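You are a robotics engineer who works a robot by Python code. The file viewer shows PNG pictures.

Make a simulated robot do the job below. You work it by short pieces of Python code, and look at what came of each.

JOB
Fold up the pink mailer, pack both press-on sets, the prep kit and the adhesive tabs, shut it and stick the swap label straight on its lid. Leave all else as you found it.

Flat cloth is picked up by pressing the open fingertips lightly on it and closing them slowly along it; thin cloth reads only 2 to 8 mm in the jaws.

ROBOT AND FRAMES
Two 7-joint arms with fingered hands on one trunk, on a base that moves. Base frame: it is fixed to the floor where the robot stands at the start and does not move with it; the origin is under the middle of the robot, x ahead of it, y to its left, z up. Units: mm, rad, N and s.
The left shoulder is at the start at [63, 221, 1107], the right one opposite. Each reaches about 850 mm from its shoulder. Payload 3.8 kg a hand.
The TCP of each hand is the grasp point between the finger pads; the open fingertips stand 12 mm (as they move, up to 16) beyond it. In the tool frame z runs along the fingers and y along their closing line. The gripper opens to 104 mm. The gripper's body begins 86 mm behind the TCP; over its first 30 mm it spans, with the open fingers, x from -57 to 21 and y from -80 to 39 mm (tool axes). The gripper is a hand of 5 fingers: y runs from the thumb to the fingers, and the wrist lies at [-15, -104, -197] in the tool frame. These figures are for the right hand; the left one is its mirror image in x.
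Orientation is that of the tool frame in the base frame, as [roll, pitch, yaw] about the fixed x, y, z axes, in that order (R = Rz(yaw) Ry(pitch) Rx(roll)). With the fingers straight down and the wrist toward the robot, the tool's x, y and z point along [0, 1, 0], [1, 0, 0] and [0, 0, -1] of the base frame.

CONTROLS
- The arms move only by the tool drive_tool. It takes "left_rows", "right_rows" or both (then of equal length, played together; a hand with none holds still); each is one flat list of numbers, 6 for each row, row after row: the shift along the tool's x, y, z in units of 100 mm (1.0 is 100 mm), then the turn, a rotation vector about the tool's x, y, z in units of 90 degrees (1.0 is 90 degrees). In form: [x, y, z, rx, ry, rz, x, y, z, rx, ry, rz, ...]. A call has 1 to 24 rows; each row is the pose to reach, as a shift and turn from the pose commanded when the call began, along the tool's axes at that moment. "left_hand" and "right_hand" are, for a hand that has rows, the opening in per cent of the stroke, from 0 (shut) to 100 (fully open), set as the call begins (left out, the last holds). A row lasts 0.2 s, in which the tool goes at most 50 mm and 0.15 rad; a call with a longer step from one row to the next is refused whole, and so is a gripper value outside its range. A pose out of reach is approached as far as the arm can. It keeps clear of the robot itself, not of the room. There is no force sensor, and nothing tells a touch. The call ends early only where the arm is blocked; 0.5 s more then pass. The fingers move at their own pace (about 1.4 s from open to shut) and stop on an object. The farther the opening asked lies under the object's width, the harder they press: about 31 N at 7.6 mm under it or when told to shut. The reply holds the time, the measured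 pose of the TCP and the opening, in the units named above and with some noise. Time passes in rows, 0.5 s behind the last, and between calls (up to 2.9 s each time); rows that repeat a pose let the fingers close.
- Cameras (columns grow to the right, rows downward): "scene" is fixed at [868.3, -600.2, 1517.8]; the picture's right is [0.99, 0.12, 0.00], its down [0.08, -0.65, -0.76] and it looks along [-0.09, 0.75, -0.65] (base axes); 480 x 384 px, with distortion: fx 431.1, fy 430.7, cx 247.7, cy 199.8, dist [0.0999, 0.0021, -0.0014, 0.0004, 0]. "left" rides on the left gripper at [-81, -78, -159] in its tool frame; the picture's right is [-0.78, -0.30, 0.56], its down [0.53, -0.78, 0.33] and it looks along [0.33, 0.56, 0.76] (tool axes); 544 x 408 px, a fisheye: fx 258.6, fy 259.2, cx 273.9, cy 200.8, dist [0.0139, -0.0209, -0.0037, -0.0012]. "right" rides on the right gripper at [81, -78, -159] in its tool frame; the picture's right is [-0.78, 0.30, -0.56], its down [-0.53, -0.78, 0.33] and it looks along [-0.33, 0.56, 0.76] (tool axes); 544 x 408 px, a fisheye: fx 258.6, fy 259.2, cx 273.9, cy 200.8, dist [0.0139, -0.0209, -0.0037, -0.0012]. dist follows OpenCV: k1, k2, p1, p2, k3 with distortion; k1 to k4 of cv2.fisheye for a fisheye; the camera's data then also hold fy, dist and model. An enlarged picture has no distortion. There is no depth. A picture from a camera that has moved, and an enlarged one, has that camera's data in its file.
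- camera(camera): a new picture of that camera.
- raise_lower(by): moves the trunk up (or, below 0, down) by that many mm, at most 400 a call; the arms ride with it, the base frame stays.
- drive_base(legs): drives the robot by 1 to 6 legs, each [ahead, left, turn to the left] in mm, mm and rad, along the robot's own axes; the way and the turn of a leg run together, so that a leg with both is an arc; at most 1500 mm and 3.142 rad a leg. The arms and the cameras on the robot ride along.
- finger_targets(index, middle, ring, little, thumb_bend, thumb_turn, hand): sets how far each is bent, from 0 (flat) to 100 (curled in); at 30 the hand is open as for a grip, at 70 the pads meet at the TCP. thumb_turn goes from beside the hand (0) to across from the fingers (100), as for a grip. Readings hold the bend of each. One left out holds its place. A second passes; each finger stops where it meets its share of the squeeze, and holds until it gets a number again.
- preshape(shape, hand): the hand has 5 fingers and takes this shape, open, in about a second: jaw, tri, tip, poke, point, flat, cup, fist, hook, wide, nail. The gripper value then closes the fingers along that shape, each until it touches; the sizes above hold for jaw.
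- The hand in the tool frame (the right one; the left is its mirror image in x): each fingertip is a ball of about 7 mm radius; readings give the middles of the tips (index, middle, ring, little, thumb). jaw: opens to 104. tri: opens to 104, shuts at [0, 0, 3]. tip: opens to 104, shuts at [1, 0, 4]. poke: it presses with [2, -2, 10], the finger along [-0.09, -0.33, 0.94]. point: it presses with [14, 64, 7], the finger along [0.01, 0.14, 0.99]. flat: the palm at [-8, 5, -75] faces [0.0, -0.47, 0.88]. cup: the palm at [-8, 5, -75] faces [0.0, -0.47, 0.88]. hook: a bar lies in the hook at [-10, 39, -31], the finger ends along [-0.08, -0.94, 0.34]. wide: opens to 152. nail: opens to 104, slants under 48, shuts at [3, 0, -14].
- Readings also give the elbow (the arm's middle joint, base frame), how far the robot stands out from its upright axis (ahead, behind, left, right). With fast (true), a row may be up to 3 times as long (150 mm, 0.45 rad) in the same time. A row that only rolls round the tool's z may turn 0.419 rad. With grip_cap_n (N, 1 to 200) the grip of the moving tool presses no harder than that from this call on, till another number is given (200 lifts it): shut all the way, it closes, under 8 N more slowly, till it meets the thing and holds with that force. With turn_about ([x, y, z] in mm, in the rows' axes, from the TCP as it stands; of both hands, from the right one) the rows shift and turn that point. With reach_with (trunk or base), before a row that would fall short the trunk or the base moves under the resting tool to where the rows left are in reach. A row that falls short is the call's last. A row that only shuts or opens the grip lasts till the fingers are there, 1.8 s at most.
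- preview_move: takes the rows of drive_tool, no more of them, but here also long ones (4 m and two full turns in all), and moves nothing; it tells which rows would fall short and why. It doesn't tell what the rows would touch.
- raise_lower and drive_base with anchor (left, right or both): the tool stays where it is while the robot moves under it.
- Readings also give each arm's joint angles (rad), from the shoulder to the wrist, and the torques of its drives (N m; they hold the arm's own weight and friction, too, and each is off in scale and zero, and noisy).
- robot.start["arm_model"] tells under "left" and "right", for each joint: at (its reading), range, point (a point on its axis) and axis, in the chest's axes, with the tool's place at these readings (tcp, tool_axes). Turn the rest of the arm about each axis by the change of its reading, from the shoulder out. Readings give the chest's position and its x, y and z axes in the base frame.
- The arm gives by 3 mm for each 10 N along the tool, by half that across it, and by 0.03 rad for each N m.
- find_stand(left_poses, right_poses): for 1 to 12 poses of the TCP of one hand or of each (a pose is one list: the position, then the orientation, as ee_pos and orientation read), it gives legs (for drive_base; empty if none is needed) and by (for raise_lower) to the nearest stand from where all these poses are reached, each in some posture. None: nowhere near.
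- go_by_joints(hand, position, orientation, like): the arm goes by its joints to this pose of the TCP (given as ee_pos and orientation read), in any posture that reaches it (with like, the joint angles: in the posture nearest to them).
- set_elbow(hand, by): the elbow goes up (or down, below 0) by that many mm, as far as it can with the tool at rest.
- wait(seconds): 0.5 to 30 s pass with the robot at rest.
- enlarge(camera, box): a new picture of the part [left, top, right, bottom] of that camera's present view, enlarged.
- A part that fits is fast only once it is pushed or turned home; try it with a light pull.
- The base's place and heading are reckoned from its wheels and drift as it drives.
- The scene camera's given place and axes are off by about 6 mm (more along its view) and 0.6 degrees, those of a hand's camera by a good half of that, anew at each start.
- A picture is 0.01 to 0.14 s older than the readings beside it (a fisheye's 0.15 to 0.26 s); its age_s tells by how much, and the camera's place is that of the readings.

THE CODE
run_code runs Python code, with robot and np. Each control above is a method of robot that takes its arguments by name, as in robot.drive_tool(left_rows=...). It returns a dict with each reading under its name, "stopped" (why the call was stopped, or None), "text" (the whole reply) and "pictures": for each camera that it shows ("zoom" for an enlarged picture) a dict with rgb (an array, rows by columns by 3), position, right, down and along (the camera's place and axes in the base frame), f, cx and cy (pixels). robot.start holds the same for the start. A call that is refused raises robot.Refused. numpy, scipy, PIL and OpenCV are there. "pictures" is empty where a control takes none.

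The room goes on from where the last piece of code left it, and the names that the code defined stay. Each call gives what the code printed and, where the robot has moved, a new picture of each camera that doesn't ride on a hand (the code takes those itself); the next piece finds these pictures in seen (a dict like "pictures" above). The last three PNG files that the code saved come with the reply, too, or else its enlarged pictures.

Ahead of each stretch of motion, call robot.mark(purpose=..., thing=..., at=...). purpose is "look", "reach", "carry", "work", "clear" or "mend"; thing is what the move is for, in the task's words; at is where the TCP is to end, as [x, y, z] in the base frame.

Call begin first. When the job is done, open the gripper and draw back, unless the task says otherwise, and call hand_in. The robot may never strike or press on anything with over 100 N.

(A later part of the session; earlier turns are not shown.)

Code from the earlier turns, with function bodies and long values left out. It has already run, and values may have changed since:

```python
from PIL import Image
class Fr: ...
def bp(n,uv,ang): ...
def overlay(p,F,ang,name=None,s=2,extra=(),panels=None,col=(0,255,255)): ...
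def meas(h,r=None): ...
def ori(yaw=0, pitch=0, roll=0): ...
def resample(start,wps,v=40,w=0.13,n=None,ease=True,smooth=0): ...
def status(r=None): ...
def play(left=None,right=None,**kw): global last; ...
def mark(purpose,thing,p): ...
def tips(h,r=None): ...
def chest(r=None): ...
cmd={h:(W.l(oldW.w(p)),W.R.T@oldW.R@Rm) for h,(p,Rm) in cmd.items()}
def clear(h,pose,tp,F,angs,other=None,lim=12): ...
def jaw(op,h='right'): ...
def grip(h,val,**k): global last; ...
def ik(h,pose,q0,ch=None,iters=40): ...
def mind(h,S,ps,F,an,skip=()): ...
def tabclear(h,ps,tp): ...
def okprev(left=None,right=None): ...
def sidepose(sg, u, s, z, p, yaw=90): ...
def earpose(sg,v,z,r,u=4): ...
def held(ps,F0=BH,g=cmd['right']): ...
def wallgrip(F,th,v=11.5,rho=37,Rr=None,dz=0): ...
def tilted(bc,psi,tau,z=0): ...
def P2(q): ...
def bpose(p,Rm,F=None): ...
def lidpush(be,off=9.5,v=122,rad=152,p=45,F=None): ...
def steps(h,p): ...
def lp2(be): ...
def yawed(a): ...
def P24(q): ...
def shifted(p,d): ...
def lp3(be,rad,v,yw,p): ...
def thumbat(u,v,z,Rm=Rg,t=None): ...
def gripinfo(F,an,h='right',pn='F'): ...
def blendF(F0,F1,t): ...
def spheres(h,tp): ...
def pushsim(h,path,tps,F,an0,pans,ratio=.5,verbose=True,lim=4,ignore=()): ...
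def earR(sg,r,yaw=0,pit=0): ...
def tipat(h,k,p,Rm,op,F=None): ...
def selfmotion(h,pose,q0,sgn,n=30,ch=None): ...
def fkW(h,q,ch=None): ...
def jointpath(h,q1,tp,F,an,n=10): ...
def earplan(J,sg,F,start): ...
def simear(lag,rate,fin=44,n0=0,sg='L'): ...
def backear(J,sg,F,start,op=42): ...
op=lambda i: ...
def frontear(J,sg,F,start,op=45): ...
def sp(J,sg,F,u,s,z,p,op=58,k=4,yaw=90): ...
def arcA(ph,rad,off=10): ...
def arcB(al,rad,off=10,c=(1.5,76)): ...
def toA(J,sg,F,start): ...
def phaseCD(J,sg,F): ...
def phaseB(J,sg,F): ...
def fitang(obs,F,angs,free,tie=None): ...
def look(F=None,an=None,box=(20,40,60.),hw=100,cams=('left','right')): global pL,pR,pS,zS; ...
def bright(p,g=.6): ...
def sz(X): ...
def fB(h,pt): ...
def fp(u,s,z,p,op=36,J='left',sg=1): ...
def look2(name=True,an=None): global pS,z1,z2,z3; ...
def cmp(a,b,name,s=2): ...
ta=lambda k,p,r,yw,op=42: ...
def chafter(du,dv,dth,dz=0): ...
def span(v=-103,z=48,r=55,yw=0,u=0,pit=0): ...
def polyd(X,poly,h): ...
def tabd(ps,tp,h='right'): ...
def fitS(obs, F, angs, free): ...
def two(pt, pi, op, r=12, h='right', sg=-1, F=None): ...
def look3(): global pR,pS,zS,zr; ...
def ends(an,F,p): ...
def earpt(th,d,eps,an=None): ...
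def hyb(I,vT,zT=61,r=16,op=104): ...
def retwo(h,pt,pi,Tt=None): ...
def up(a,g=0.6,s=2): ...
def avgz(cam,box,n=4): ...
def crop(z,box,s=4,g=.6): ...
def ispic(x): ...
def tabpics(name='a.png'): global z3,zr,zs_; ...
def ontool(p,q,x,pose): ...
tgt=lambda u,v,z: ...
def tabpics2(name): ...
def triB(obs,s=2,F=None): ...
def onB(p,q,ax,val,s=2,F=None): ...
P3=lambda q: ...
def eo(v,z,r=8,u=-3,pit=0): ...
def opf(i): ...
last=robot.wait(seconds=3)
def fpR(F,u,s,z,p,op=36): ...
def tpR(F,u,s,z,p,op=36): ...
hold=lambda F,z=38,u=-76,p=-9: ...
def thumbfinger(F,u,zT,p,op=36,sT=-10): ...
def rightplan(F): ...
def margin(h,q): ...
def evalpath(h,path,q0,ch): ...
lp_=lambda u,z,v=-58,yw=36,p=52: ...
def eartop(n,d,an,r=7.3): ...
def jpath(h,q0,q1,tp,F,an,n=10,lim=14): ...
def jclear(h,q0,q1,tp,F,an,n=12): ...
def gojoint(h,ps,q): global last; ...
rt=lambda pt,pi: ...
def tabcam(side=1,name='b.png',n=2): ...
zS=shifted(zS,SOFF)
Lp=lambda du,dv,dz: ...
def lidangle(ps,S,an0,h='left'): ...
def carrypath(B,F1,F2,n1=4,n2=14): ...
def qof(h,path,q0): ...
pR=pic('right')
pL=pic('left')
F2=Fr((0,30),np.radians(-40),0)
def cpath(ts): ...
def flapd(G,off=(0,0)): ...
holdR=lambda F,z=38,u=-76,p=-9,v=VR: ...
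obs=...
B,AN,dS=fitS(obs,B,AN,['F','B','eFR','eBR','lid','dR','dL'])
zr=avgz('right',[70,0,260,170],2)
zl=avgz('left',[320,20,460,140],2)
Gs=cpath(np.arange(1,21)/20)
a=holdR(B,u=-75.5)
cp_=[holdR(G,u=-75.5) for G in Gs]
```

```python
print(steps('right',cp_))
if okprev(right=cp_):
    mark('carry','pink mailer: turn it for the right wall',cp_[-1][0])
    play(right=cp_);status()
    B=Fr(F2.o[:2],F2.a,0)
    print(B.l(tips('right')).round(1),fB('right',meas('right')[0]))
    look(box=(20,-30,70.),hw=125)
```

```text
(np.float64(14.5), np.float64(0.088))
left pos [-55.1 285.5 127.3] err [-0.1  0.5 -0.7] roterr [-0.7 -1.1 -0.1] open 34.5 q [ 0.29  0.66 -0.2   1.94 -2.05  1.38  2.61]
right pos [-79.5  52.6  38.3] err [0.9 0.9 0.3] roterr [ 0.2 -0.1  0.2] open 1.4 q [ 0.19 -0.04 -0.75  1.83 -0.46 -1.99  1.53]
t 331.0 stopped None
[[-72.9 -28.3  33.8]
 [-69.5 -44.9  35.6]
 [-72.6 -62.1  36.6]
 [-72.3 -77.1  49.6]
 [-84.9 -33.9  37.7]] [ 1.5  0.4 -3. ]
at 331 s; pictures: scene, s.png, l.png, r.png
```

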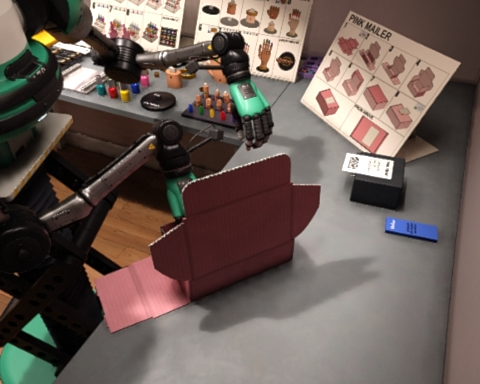

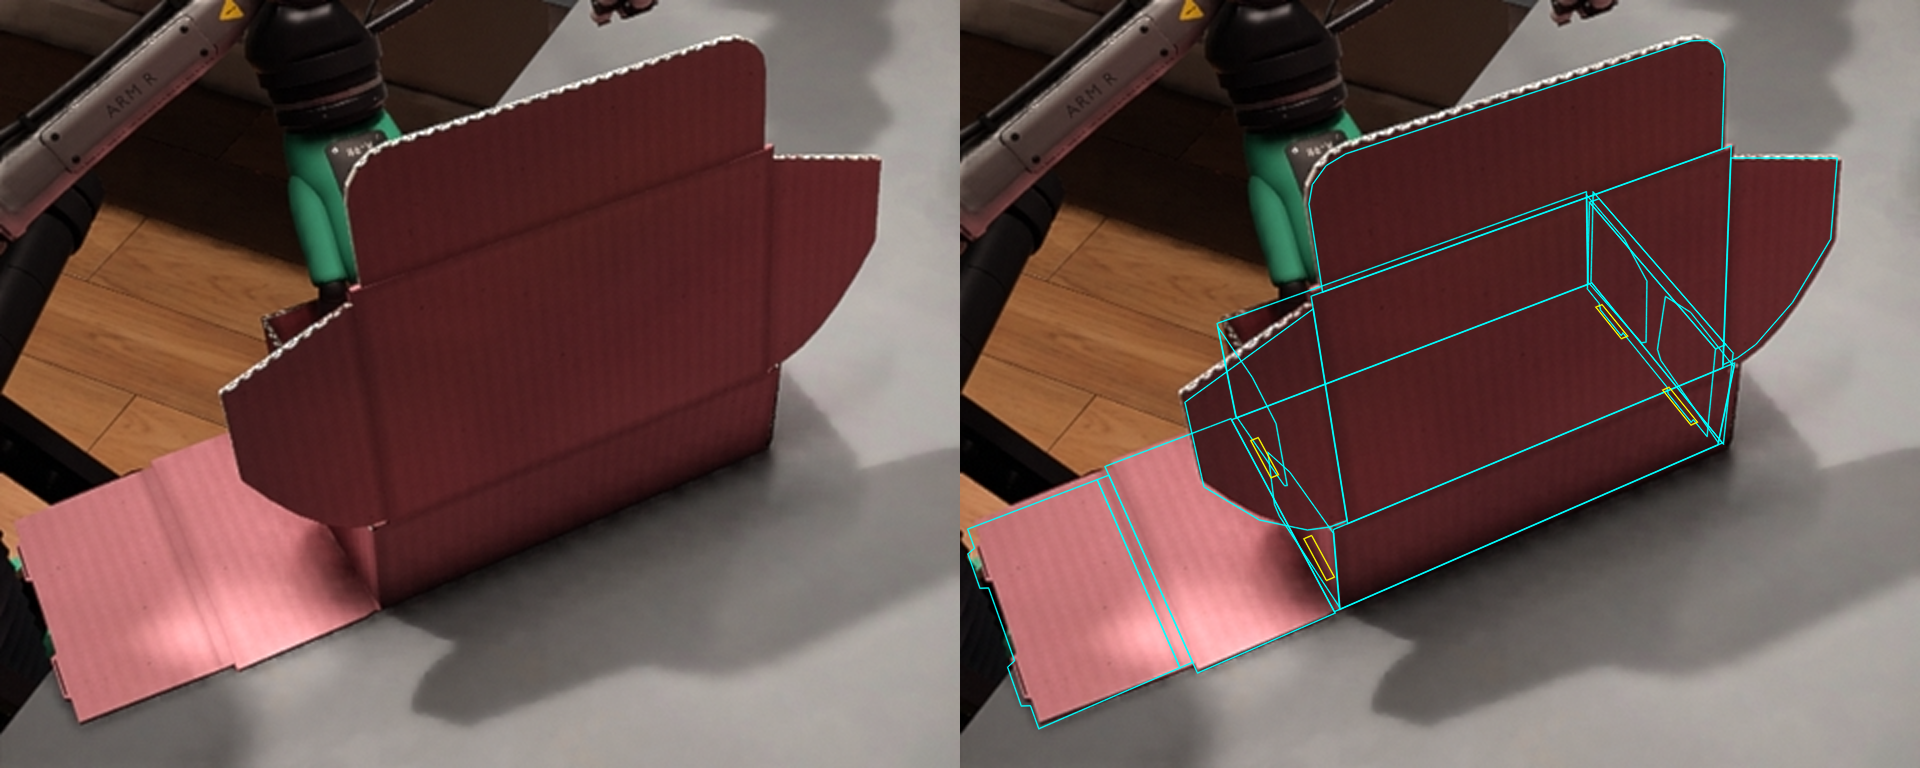

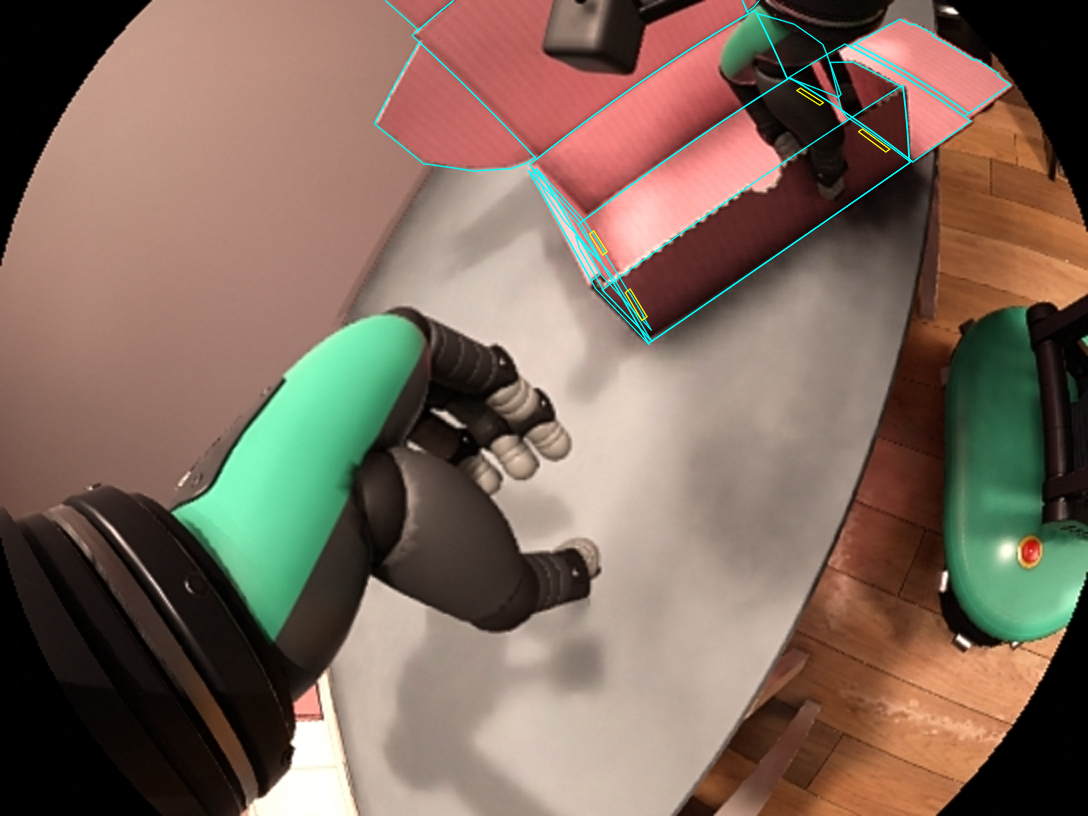

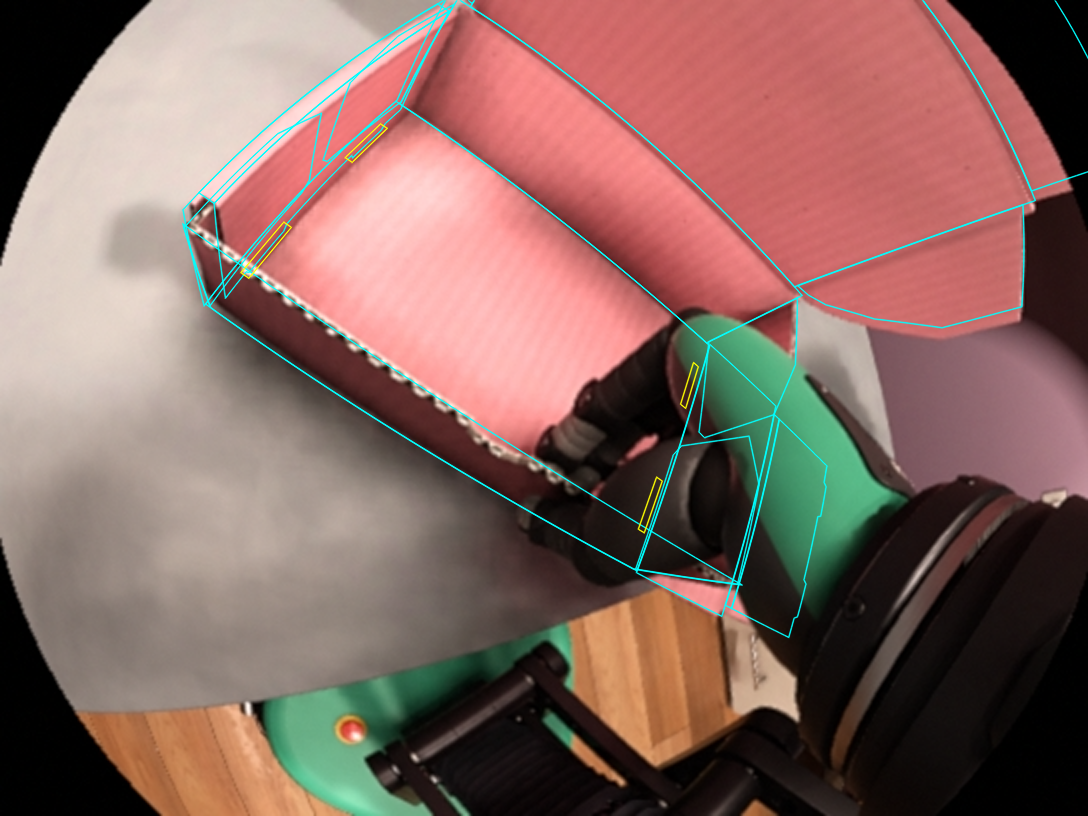

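```python
ch=chest();qL=np.array(last['left_joint angles']);qR=np.array(last['right_joint angles']);print(ch[0].round())
AN.update(oR=0,sR=0,iR=0)
und,A_,Bp,C_=rightplan(B)
w1=[holdR(B,60,-76,-5),holdR(B,92,-78,6),bpose([-95,-85,112],ori(22,22)),bpose([-90,-190,105],ori(55,42)),fpR(B,-55,-185,70,62),fpR(B,-44,-195,25,70)]
pr=resample(cmd['right'],w1,v=42,w=.135,smooth=2)
print(len(pr),steps('right',pr))
m,w,Q=evalpath('right',pr+resample(pr[-1],und+A_+Bp+C_,v=20),qR,ch);print(m,w);print(Q[::4].round(2))
lw=[hold(B,112,-80,4),hold(B,80,-77,-6),hold(B,40,-77)]
pl=resample(cmd['left'],lw,v=32,w=.13,smooth=1);pl=[cmd['left']]*5+pl;print(len(pl))
tl=jaw(34,'left');tr=jaw(36)
for i in range(max(len(pl),len(pr))):
    a=pl[min(i,len(pl)-1)];b=pr[min(i,len(pr)-1)]
    print(i,'L',clear('left',a,tl,B,AN,('right',b,tr),10),'R',clear('right',b,tr,B,AN,None,12),tabclear('right',b,tr))
print(okprev(left=pl,right=pr))
```

```text
[-454.  -28.  441.]
19 (np.float64(25.5), np.float64(0.125))
0.11163566380276668 8.092272177019765e-13
[[ 0.02 -0.27 -0.63  1.85 -0.85 -1.88  1.29]
 [-0.17 -0.15 -0.88  2.04 -1.23 -1.73  1.18]
 [-0.41  0.38 -1.02  2.34 -1.36 -1.39  1.3 ]
 [-0.5   1.04 -1.1   2.35 -1.71 -1.23  1.91]
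 [-0.37  1.26 -1.26  1.92 -2.26 -1.39  2.58]
 [-0.11  0.96 -1.48  1.38 -2.33 -1.69  2.76]
 [ 0.09  0.88 -1.65  1.35 -2.23 -1.69  2.74]
 [ 0.2   1.07 -1.72  1.7  -2.2  -1.58  2.63]
 [ 0.34  1.12 -1.72  1.87 -2.12 -1.42  2.59]
 [ 0.47  1.1  -1.7   1.92 -1.97 -1.23  2.57]
 [ 0.56  1.3  -1.61  2.24 -1.43 -0.72  2.24]
 [ 0.84  1.24 -1.64  2.31 -0.22 -0.6   1.33]]
14
0 L  R  (47, 350)
1 L  R  (67, 345)
2 L  R  (78, 344)
3 L  R  (84, 348)
4 L  R  (88, 352)
5 L  R  (90, 358)
6 L  R  (91, 371)
7 L  R  (91, 389)
8 L  R  (91, 410)
9 L  R  (93, 434)
10 L  R  (94, 461)
11 L  R  (94, 491)
12 L  R  (93, 527)
13 L  R  (93, 544)
14 L  R  (94, 562)
15 L  R  (96, 580)
16 L  R  (90, 596)
17 L  R  (80, 608)
18 L  R  (68, 616)
PREVIEW: right hand would fall short: row 8, 9, 10, 11, 12, 13, 14, 15, 16, 17, 18, 19 (row 8: the arm would meet the robot's body; short by 8.0 mm and 0.052 rad; another posture of the arm reaches the last pose; with reach_with the robot looks for a place from which the rows are in reach)
False
at 331 s; pictures: scene
```

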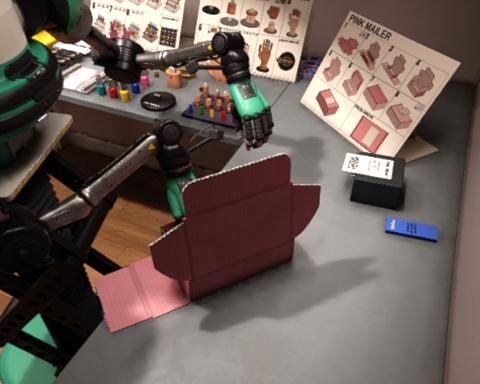

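```python
up=[holdR(B,60,-76,-5),holdR(B,92,-80,5),holdR(B,108,-86,12,-50)]
q0=evalpath('right',resample(cmd['right'],up,v=15),qR,ch)[2][-1]
for pre in (fpR(B,-44,-195,20,70),und[0]):
    q1,e,ea,_=ik('right',pre,[-.5,.55,-.1,1.8,-.3,.9,.7],ch,80);print(q0.round(2),q1.round(2),e)
    S=spheres('right',tr);o=[]
    for t in np.linspace(0,1,11):
        ps,pts=fkW('right',q0+(q1-q0)*t);d=mind('right',S,ps,B,AN);k=min(d,key=d.get);o.append('%s %s:%d'%(B.l(ps[0]).round().astype(int),k,d[k]))
    print(' | '.join(o))
m,w,Q=evalpath('right',resample(und[0],und[1:]+A_+Bp+C_,v=20),q1,ch);print(m,w);print(Q[::3].round(2))
```

```text
[-0.06 -0.32 -0.79  1.87 -1.25 -1.89  1.27] [-0.91  0.35  0.01  1.52 -0.23  1.42  0.33] 2.237927638478769e-13
[-86 -50 108] F:32 | [-74 -30  49] F:11 | [-74 -23  -9] F:-10 | [-82 -29 -60] table:-18 | [-93 -46 -98] table:-15 | [-103  -75 -121] table:-7 | [-107 -112 -128] iR:7 | [-103 -156 -118] table:16 | [ -92 -207  -92] iR:5 | [ -75 -264  -53] iR:-8 | [ -55 -326   -3] iR:36
[-0.06 -0.32 -0.79  1.87 -1.25 -1.89  1.27] [-0.78  0.36 -0.07  1.35 -0.21  1.48  0.29] 2.1457920056692358e-13
[-86 -50 108] F:32 | [-76 -25  49] F:13 | [-80 -13 -11] F:-10 | [-91 -14 -64] table:-18 | [-106  -30 -105] table:-15 | [-118  -57 -131] table:3 | [-122  -94 -140] iR:17 | [-117 -138 -133] table:28 | [-102 -190 -111] iR:26 | [ -79 -249  -75] iR:3 | [ -53 -315  -28] iR:21
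0.2005503481044757 7.273237675728672e-13
[[-0.73  0.37 -0.12  1.3  -0.17  1.5   0.27]
 [-0.67  0.36 -0.16  1.33 -0.17  1.43  0.26]
 [-0.81  0.41 -0.13  1.61 -0.14  1.28  0.26]
 [-0.84  0.45 -0.13  1.8  -0.11  1.12  0.27]
 [-0.75  0.45 -0.17  1.89 -0.1   0.97  0.28]
 [-0.63  0.46 -0.22  1.91 -0.1   0.77  0.3 ]
 [-0.67  0.64 -0.19  2.17 -0.09  0.25  0.4 ]
 [-0.48  0.88 -0.33  2.3   0.01 -0.27  0.51]
 [-0.13  0.96 -0.57  2.3   0.27 -0.69  0.47]]
at 331 s; pictures: none, as the robot has not moved
```

```python
def qpath(h,qs,n=6,ch_=None):
    from scipy.interpolate import PchipInterpolator as PC
    d=np.r_[0,np.cumsum([np.abs(b-a).max() for a,b in zip(qs,qs[1:])])];f=PC(d,np.array(qs));return [f(t) for t in np.linspace(0,d[-1],n)]
S=spheres('right',tr)
q1=ik('right',und[0],[-.7,.4,-.1,1.4,-.2,1.4,.3],ch,80)[0]
cands={}
for name,(pa,pb_,pc) in {'a':(bpose([-62,-70,108],ori(40,12)),bpose([-45,-140,112],ori(80,36)),fpR(B,-44,-150,75,62)),
                    'b':(bpose([-50,-55,108],ori(45,10)),bpose([-35,-120,112],ori(85,36)),fpR(B,-44,-150,75,62))}.items():
    qa=ik('right',pa,q0,ch,60)[0];qb=ik('right',pb_,[-.4,.6,-.5,2.3,-.3,-.5,.5],ch,60)[0];qc=ik('right',pc,[-.8,.45,-.15,2.,-.15,.6,.3],ch,60)[0]
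    print(name,np.array([q0,qa,qb,qc,q1]).round(2))
    Qs=qpath('right',[q0,qa,qb,qc,q1],22);o=[];P=[]
    for q in Qs:
        ps,pts=fkW('right',q,ch);d=mind('right',S,ps,B,AN);k=min(d,key=d.get);o.append('%s %s:%d'%(B.l(ps[0]).round().astype(int),k,d[k]));P.append(ps)
    print(' | '.join(o));cands[name]=P
    print(okprev(right=up[:2]+P), okprev(right=up[:2]+P[::2]+[P[-1]]+[und[2],A_[1],A_[4],A_[7],A_[9],Bp[2],C_[0],C_[3]]))
```

```text
a [[-0.06 -0.32 -0.79  1.87 -1.25 -1.89  1.27]
 [-0.22  0.06 -0.74  2.31 -0.81 -1.47  0.79]
 [-0.85  0.61 -0.21  2.51 -0.48 -0.27  0.7 ]
 [-1.12  0.5   0.01  1.95 -0.12  1.03  0.28]
 [-0.77  0.42 -0.14  1.35 -0.12  1.48  0.24]]
[-86 -50 108] F:32 | [-73 -58 104] F:20 | [-65 -65 109] F:20 | [-62 -71 106] F:15 | [-54 -81  96] F:6 | [-42 -97  87] eFR:-3 | [ -31 -113   83] eFR:9 | [ -23 -126   84] eFR:18 | [ -24 -136   89] eFR:21 | [ -32 -140   99] eFR:29 | [ -47 -141  112] eFR:41 | [ -61 -143  120] eFR:45 | [ -69 -153  120] eFR:51 | [ -72 -167  114] F:57 | [ -69 -187  103] F:63 | [ -63 -212   90] iR:58 | [ -57 -240   75] iR:43 | [ -54 -270   61] iR:29 | [ -55 -297   47] iR:30 | [ -55 -313   25] iR:37 | [ -53 -318   -1] iR:29 | [ -53 -315  -28] iR:21
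PREVIEW: right hand would fall short: row 2, 3 (row 2: the arm would meet the robot's body; short by 10.0 mm and 0.052 rad; another posture of the arm reaches the last pose; with reach_with the robot looks for a place from which the rows are in reach)
PREVIEW: right hand would fall short: row 2, 3 (row 2: the arm would meet the robot's body; short by 10.0 mm and 0.052 rad; another posture of the arm reaches the last pose; with reach_with the robot looks for a place from which the rows are in reach)
False False
b [[-0.06 -0.32 -0.79  1.87 -1.25 -1.89  1.27]
 [-0.16  0.06 -0.67  2.3  -0.65 -1.46  0.68]
 [-0.7   0.75 -0.23  2.47 -0.3  -0.28  0.67]
 [-1.12  0.5   0.01  1.95 -0.12  1.03  0.28]
 [-0.77  0.42 -0.14  1.35 -0.12  1.48  0.24]]
[-86 -50 108] F:32 | [-75 -51 102] F:21 | [-66 -52 105] F:18 | [-55 -54 109] F:20 | [-40 -58 104] F:23 | [-22 -69  97] eFR:21 | [ -6 -83  91] eFR:8 | [  2 -97  90] eFR:8 | [  -1 -108   93] eFR:15 | [ -14 -116   99] eFR:20 | [ -33 -120  110] eFR:24 | [ -50 -124  120] eFR:32 | [ -59 -136  121] eFR:38 | [ -63 -153  115] eFR:48 | [ -61 -176  104] eFR:56 | [ -58 -204   90] iR:58 | [ -54 -235   75] iR:42 | [ -54 -267   61] iR:29 | [ -56 -294   49] iR:29 | [ -55 -311   28] iR:36 | [ -54 -318    0] iR:30 | [ -53 -315  -28] iR:21
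PREVIEW: right hand would fall short: row 2, 3 (row 2: the arm would meet the robot's body; short by 10.0 mm and 0.052 rad; another posture of the arm reaches the last pose; with reach_with the robot looks for a place from which the rows are in reach)
PREVIEW: right hand would fall short: row 2, 3 (row 2: the arm would meet the robot's body; short by 10.0 mm and 0.052 rad; another posture of the arm reaches the last pose; with reach_with the robot looks for a place from which the rows are in reach)
False False
at 331 s; pictures: scene
```

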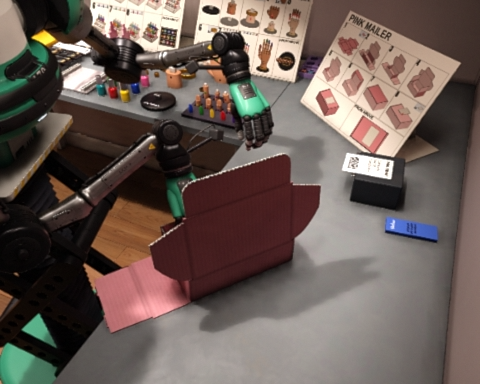

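```python
w1=[holdR(B,58,-75,-7),bpose([-72,-38,84],ori(10,-3)),bpose([-62,-46,104],ori(28,3)),bpose([-45,-62,108],ori(52,12))]+cands['b'][10:18:1]+[fpR(B,-44,-186,25,70)]
pr=resample(cmd['right'],w1,v=42,w=.135,smooth=1)
print(len(pr),steps('right',pr))
pl=resample(cmd['left'],lw,v=32,w=.13,smooth=1);pl=[cmd['left']]*7+pl;print(len(pl))
for i in range(max(len(pl),len(pr))):
    a=pl[min(i,len(pl)-1)];b=pr[min(i,len(pr)-1)]
    print(i,B.l(b[0]).round(),'L',clear('left',a,tl,B,AN,('right',b,tr),10),'R',clear('right',b,tr,B,AN,None,14),tabclear('right',b,tr))
print(okprev(left=pl,right=pr))
m,w,Q=evalpath('right',pr,qR,ch);print(m,w);print(Q[::2].round(2))
```

```text
23 (np.float64(37.4), np.float64(0.121))
16
0 [-75. -36.  57.] L  R F/thumb:14 (44, 354)
1 [-73. -37.  74.] L  R F/thumb:11 (62, 362)
2 [-70. -39.  86.] L  R F/thumb:11 (75, 370)
3 [-67. -42.  95.] L  R F/thumb:13 (85, 378)
4 [-63. -45. 101.] L  R  (90, 387)
5 [-59. -49. 104.] L  R  (93, 398)
6 [-54. -54. 106.] L  R  (93, 410)
7 [-49. -58. 107.] L  R  (93, 423)
8 [-46. -64. 108.] L  R  (93, 437)
9 [-43. -72. 108.] L  R  (92, 444)
10 [-41. -82. 109.] L  R  (90, 451)
11 [-38. -93. 109.] L  R  (89, 459)
12 [ -36. -103.  110.] L  R  (88, 467)
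13 [ -36. -112.  111.] L  R  (88, 474)
14 [ -41. -121.  114.] L  R  (90, 478)
15 [ -51. -132.  118.] L  R  (92, 481)
16 [ -59. -152.  114.] L  R  (86, 492)
17 [ -60. -182.  101.] L  R  (75, 512)
18 [ -57. -216.   85.] L  R  (66, 537)
19 [ -55. -249.   67.] L  R  (65, 561)
20 [ -54. -278.   45.] L  R  (69, 581)
21 [ -54. -301.   21.] L  R  (66, 598)
22 [ -55. -317.    2.] L  R  (63, 609)
True
0.012374442215176806 9.989884058689737e-13
[[ 0.03 -0.27 -0.61  1.86 -0.81 -1.88  1.29]
 [-0.   -0.21 -0.67  1.99 -0.83 -1.83  1.07]
 [-0.05 -0.12 -0.7   2.12 -0.79 -1.72  0.89]
 [-0.12  0.02 -0.69  2.25 -0.69 -1.56  0.76]
 [-0.18  0.2  -0.65  2.36 -0.53 -1.38  0.65]
 [-0.32  0.45 -0.57  2.47 -0.42 -1.06  0.68]
 [-0.49  0.7  -0.44  2.5  -0.39 -0.68  0.77]
 [-0.69  0.81 -0.26  2.47 -0.48 -0.29  0.88]
 [-0.92  0.61 -0.07  2.37 -0.56  0.25  0.88]
 [-1.06  0.35  0.08  2.18 -0.52  0.74  0.69]
 [-1.05  0.21  0.16  1.9  -0.48  1.12  0.57]
 [-0.9   0.18  0.17  1.55 -0.44  1.44  0.49]]
at 331 s; pictures: scene
```

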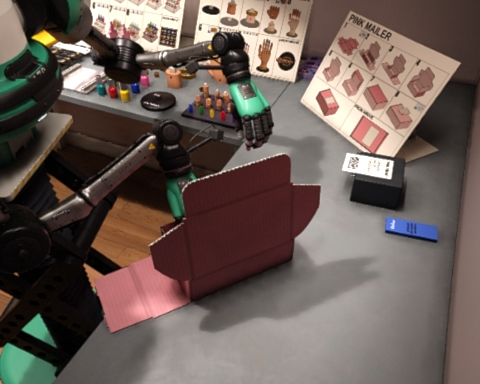

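```python
pr2=[cmd['right']]+pr;pl2=[cmd['left']]+pl
mark('reach','pink mailer: right flap (right hand), front wall (left hand)',pr2[-1][0])
play(left=pl2,right=pr2,right_hand=36/1.04,grip_cap_n=200);status()
print(B.l(tips('left')).round(1));print(B.l(tips('right')).round(1))
look(box=(20,-30,70.),hw=125)
```

```text
left pos [-32.2 112.4  40.6] err [-2.1 -1.5  0.6] roterr [-0.5 -1.1 -0.2] open 34.5 q [ 0.41  0.32 -0.65  1.78 -2.53  1.36  2.89]
right pos [-2.440e+02 -1.777e+02 -2.000e-01] err [ 1.8  0.2 -2.7] roterr [-0.1  0.2  0.1] open 35.6 q [-0.52  0.99 -0.94  1.55 -2.54 -1.5   2.86]
t 337.8 stopped None
[[ -55.5   36.4   34. ]
 [ -55.2   53.2   33.4]
 [ -53.6   71.    37. ]
 [ -49.8   85.1   49.1]
 [-101.4   42.    43.1]]
[[ -59.1 -303.4   22.6]
 [ -41.7 -303.5   22.5]
 [ -26.9 -306.5   24.4]
 [ -11.3 -318.4   29.1]
 [ -53.1 -321.7  -26.1]]
at 338 s; pictures: scene, s.png, l.png, r.png
```

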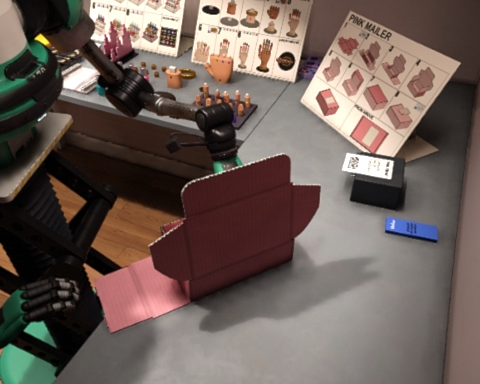

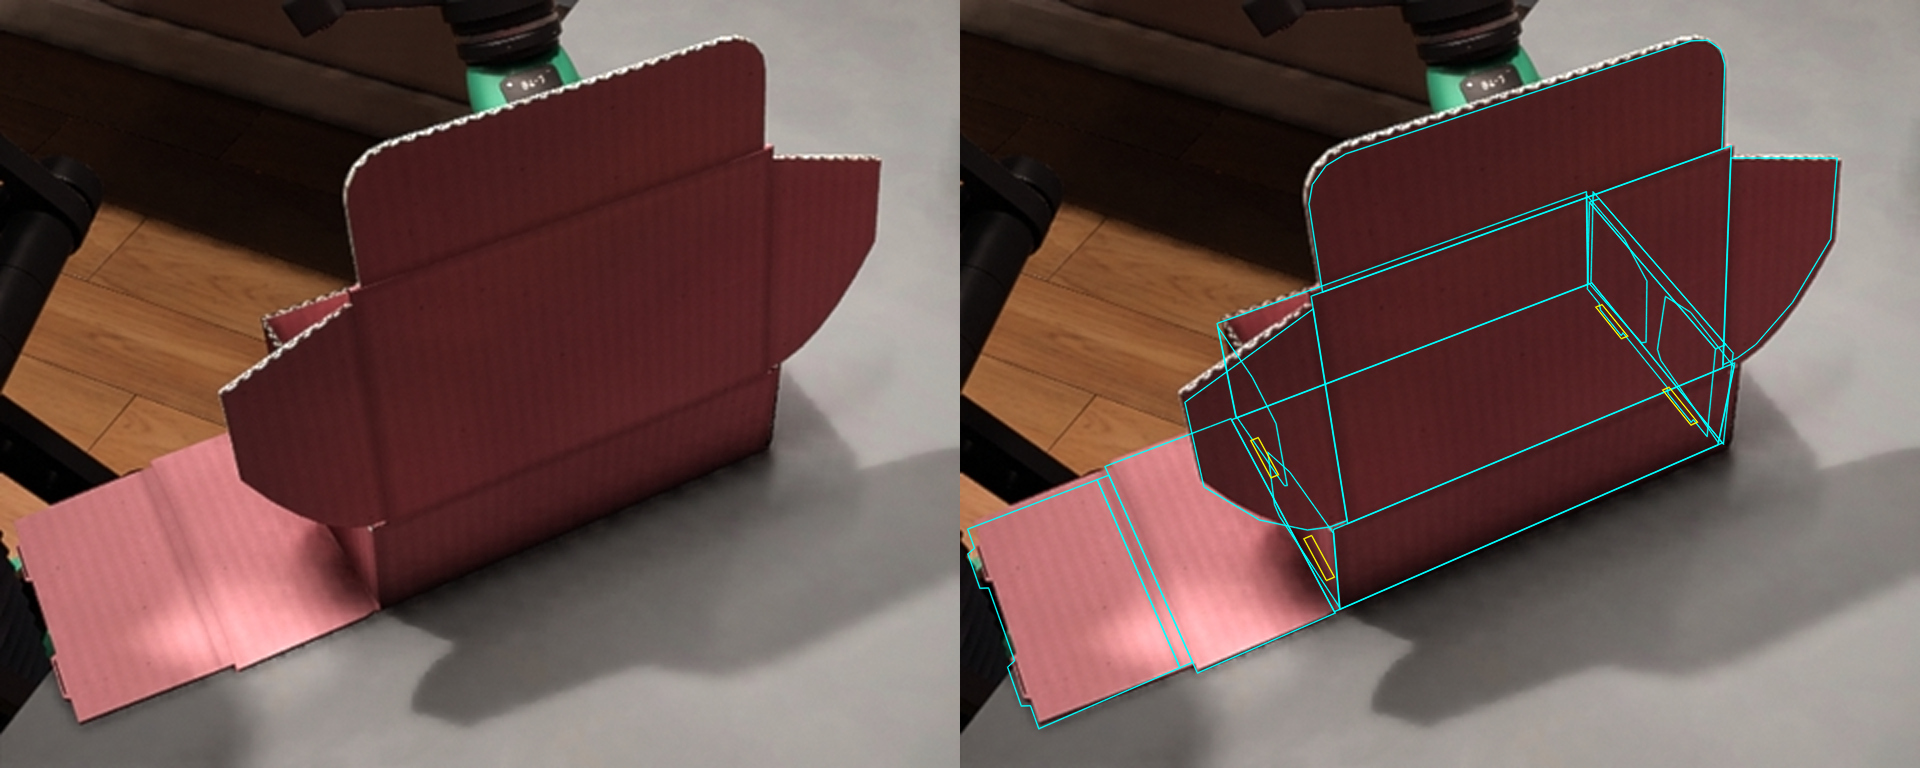

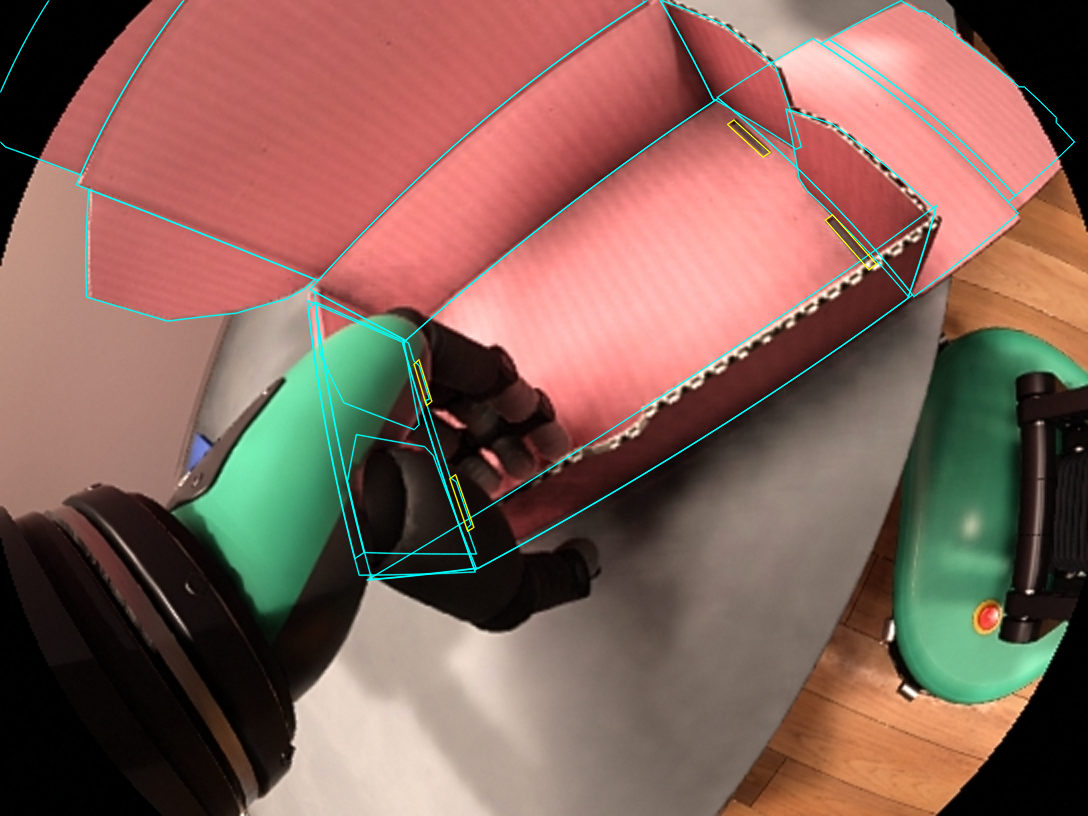

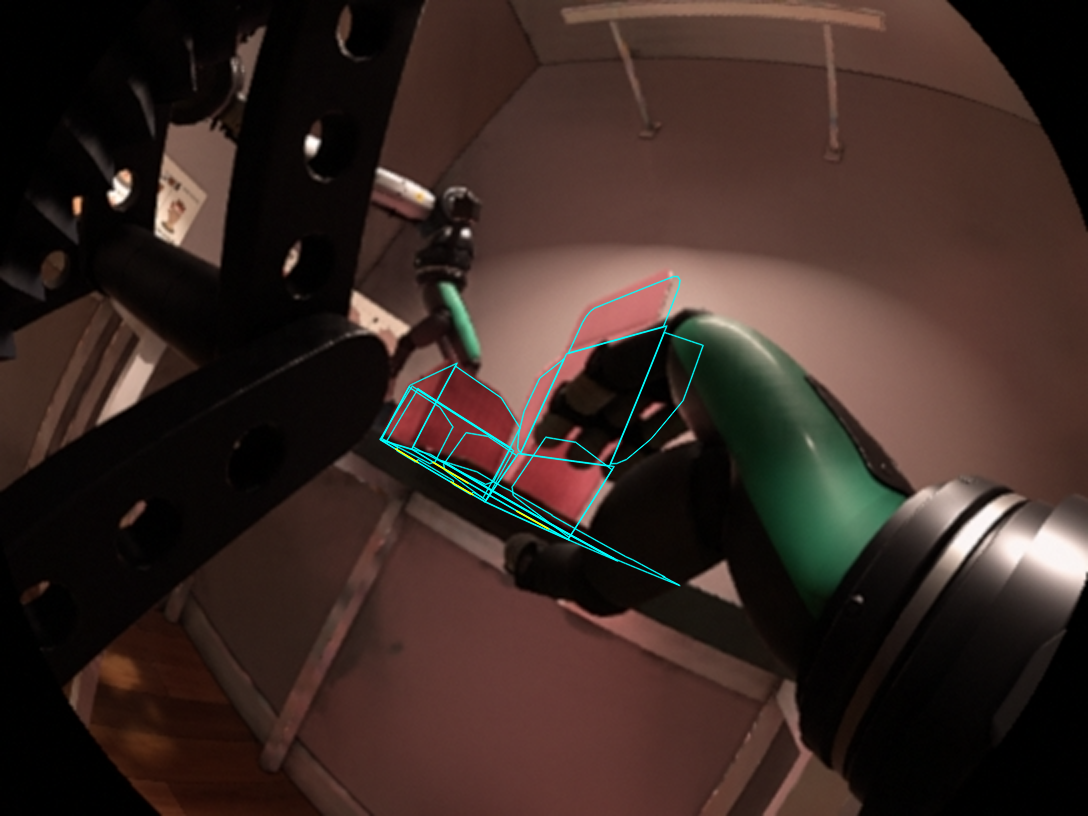

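```python
a=hold(B,38,-75.5)
mark('work','pink mailer: hold the front wall',a[0])
play(left=[a,a],left_hand=8,grip_cap_n=14)
grip('left',0,grip_cap_n=14)
print(B.l(tips('left')).round(1),fB('left',meas('left')[0]))
ch=chest();qR=np.array(last['right_joint angles'])
und,A_,Bp,C_=rightplan(B)
print(okprev(right=und+A_+Bp+C_))
m,w,Q=evalpath('right',resample(cmd['right'],und+A_+Bp+C_,v=20),qR,ch);print(m,w);print(Q[::3].round(2))
```

```text
left opening 0.0 [[-7.5, 3.8, 4.3], [11.1, 4.9, 2.4], [27.1, 4.4, 0.1], [43.1, 1.4, -11.2], [-0.4, -8.7, 3.7]] 340.0
[[-72.4  35.5  32.6]
 [-71.   54.1  34.5]
 [-71.1  70.1  36.9]
 [-72.4  86.   48.6]
 [-84.7  42.7  34.9]] [ 3.7  1.  -1.6]
True
0.20489730296819353 8.843976597749058e-13
[[-0.09  1.03 -1.51  1.48 -2.31 -1.66  2.72]
 [ 0.04  0.84 -1.62  1.23 -2.25 -1.75  2.78]
 [ 0.14  0.96 -1.7   1.47 -2.21 -1.67  2.69]
 [ 0.23  1.08 -1.73  1.72 -2.19 -1.56  2.62]
 [ 0.33  1.12 -1.73  1.86 -2.13 -1.44  2.59]
 [ 0.43  1.08 -1.71  1.87 -2.04 -1.34  2.59]
 [ 0.52  1.2  -1.68  2.07 -1.8  -1.    2.48]
 [ 0.59  1.32 -1.58  2.27 -1.22 -0.63  2.09]
 [ 0.84  1.24 -1.65  2.31 -0.23 -0.6   1.34]]
at 340 s; pictures: scene
```

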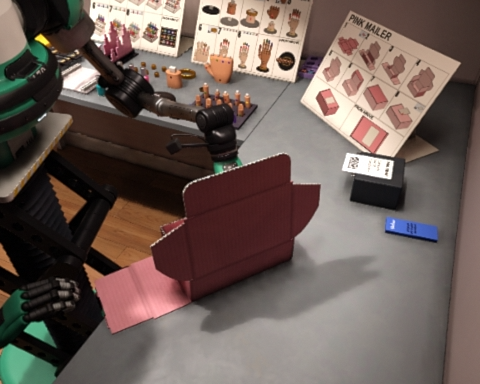

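```python
pl=[hold(B,35.5,-75),hold(B,33.5,-74),hold(B,33,-73),hold(B,33,-72.5)]
pr=resample(cmd['right'],und,v=22,w=.1,smooth=1)+resample(und[-1],A_[:7],v=17,w=.1,ease=False)
print(len(pr),steps('right',pr))
if okprev(left=pl,right=pr):
    mark('work','pink mailer: raise the right wall',pr[-1][0])
    play(left=pl,right=pr);status()
    print(B.l(tips('left'))[[0,1,4]].round(1),fB('left',meas('left')[0]));print(sz(tips('right')) if 0 else B.l(tips('right')).round(1))
    AN.update(oR=62,F=89)
    look(box=(20,-90,70.),hw=100,cams=('left',))
```

```text
14 (np.float64(17.7), np.float64(0.029))
left pos [-26.4 111.1  38.1] err [0.2 0.  5.1] roterr [-0.7 -1.5 -0.3] open 0.0 q [ 0.42  0.31 -0.66  1.76 -2.54  1.35  2.88]
right pos [-158.1  -89.8   74.5] err [ 0.4 -0.4 -0.7] roterr [ 0.2  0.  -0.1] open 35.7 q [-0.13  1.1  -1.18  1.86 -2.31 -1.3   2.7 ]
t 343.9 stopped None
[[-69.2  37.6  33.3]
 [-68.4  56.4  34. ]
 [-81.5  44.8  35.6]] [ 2.7 -1.5 -6.2]
[[ -49.8 -182.6   98.2]
 [ -32.4 -182.8   98.1]
 [ -17.6 -185.9   99.8]
 [  -2.  -198.3  103.6]
 [ -43.8 -197.2   48.3]]
at 344 s; pictures: scene, s.png, l.png
```

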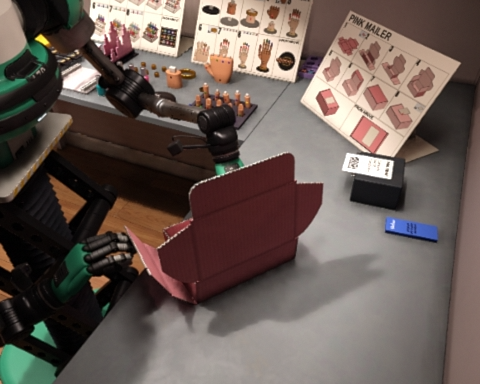

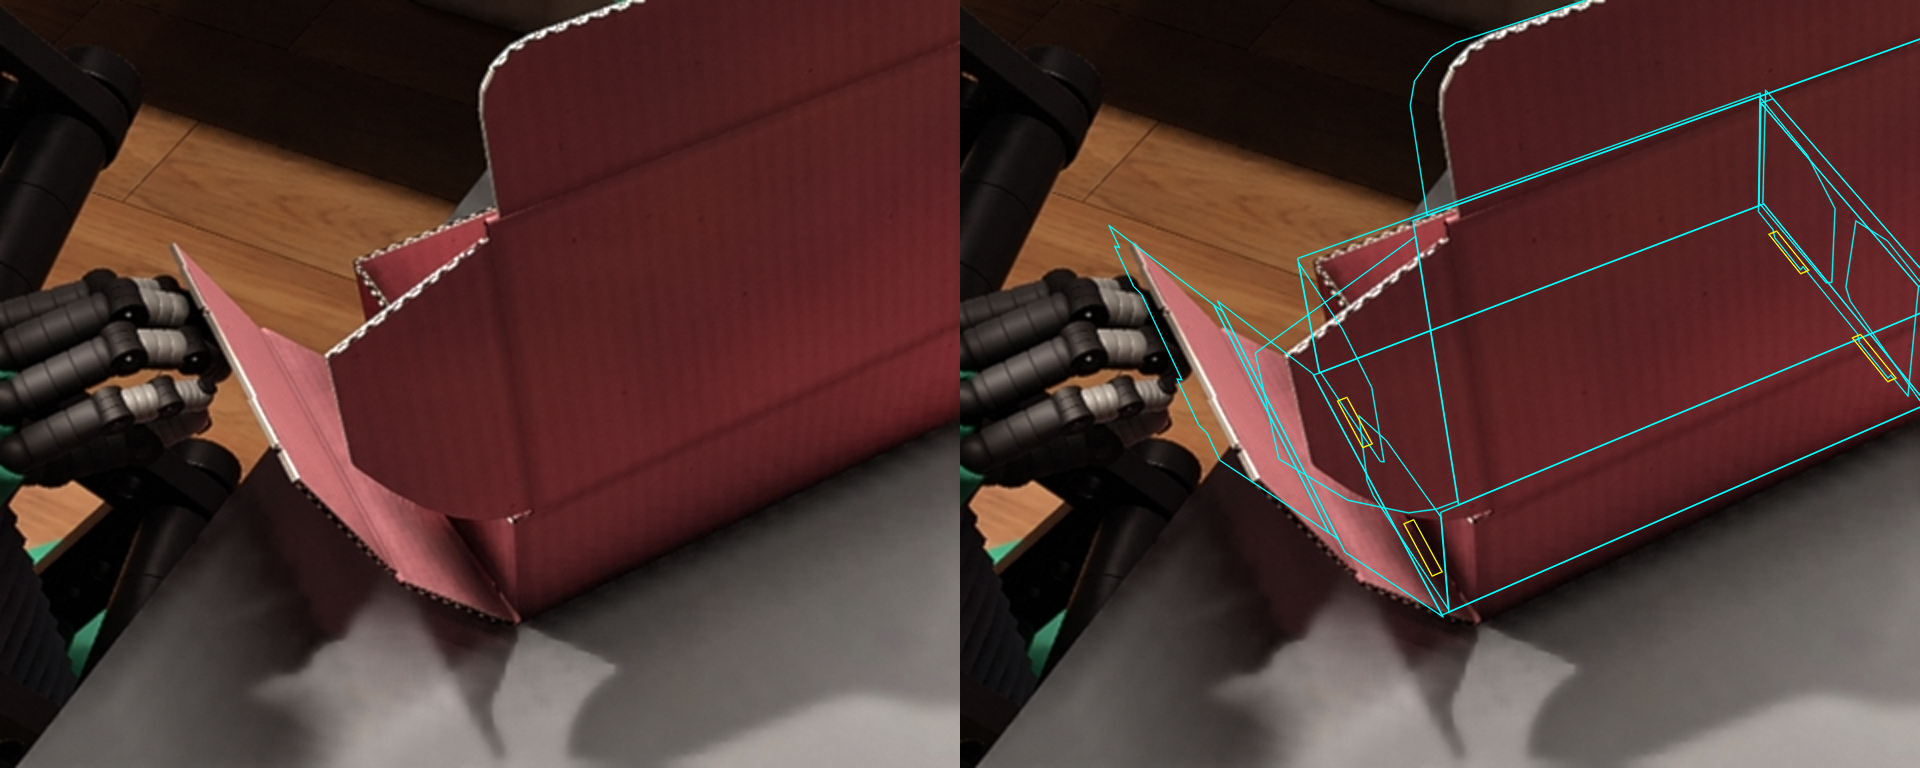

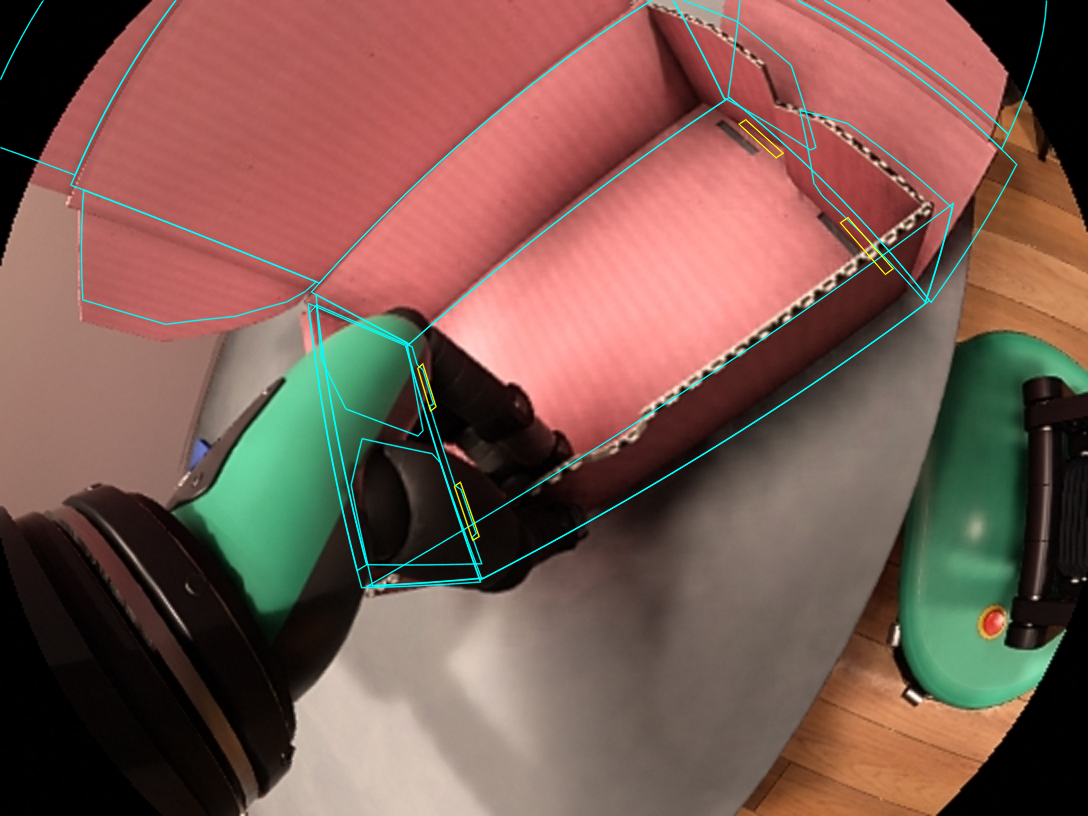

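```python
obs=[(zS,'base',[[75.5,-118.5,-1]],P2((519,621))),(zS,'oR',[[75.5,-192.4]],P2((399,578))),(zS,'oR',[[-75.5,-192.4]],P2((263,329))),(zS,'iR',[[68.4,-270]],P2((297,481))),(zS,'iR',[[-68.4,-270]],P2((175,243))),
(zS,'F',[[-147.5,-115.7]],P2((358,262))),(zS,'dR',[[262.9,-171.1]],P2((327,357))),(zS,'dR',[[211.1,-171.4]],P2((353,465))),(zS,'lid',[[292.3,-108]],P2((487,215))),(zS,'B',[[148.3,-115.5]],P2((512,521))),
(pL,'base',[[39.2,-112.25]],P2((738,137))),(pL,'F',[[-147.5,-115.7]],P2((932,207))),(pL,'dL',[[262.9,171.1]],P2((81,320))),(pL,'lid',[[292.3,108]],P2((68,206))),(pL,'eFR',[[-129.2,-185.5]],P2((779,103))),(pL,'oR',[[-75.5,-192.4]],P2((996,150))),(pL,'B',[[148.3,115.5]],P2((305,299)))]
Bold=B
B,AN,dS=fitS(obs,B,dict(AN,oR=50,iR=20),['F','B','eFR','lid','oR','iR','dR'])
print(B.l(tips('left'))[[0,1,4]].round(1),B.l(tips('right')).round(1))
overlay(pL,B,AN,'l.png',2);overlay(shifted(zS,dS),B,AN,'s.png',2)
print('lid u',[bp('lid',[148.3+r_,-108,.9],AN).round(1) for r_ in (57,79)],[bp('dR',[148.3+r_,-171,.9],AN).round(1) for r_ in (63,79)])
```

```text
pose [ 9.  31.9] -38.7 dS [-2.  -0.5  0.9] {'F': 85.1, 'B': 84.4, 'eFR': 92.6, 'lid': 12.9, 'oR': 53.7, 'iR': 15.9, 'dR': -3.1} res [2.4 1.1 0.3 1.4 0.7 0.8 1.4 0.8 1.6 1.6 0.  1.  2.7 2.5 0.3 1.3 2.3]
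[[-74.2  32.1  33.3]
 [-73.   50.9  34. ]
 [-86.3  39.5  35.6]] [[ -59.7 -188.5   98.2]
 [ -42.4 -189.1   98.1]
 [ -27.6 -192.6   99.8]
 [ -12.3 -205.3  103.6]
 [ -54.1 -203.3   48.3]]
lid u [array([  73.5, -108. ,  129.9]), array([  70.7, -108. ,  151.7])] [array([  76.2, -171. ,  136.3]), array([  74.1, -171. ,  152.1])]
at 344 s; pictures: l.png, s.png
```

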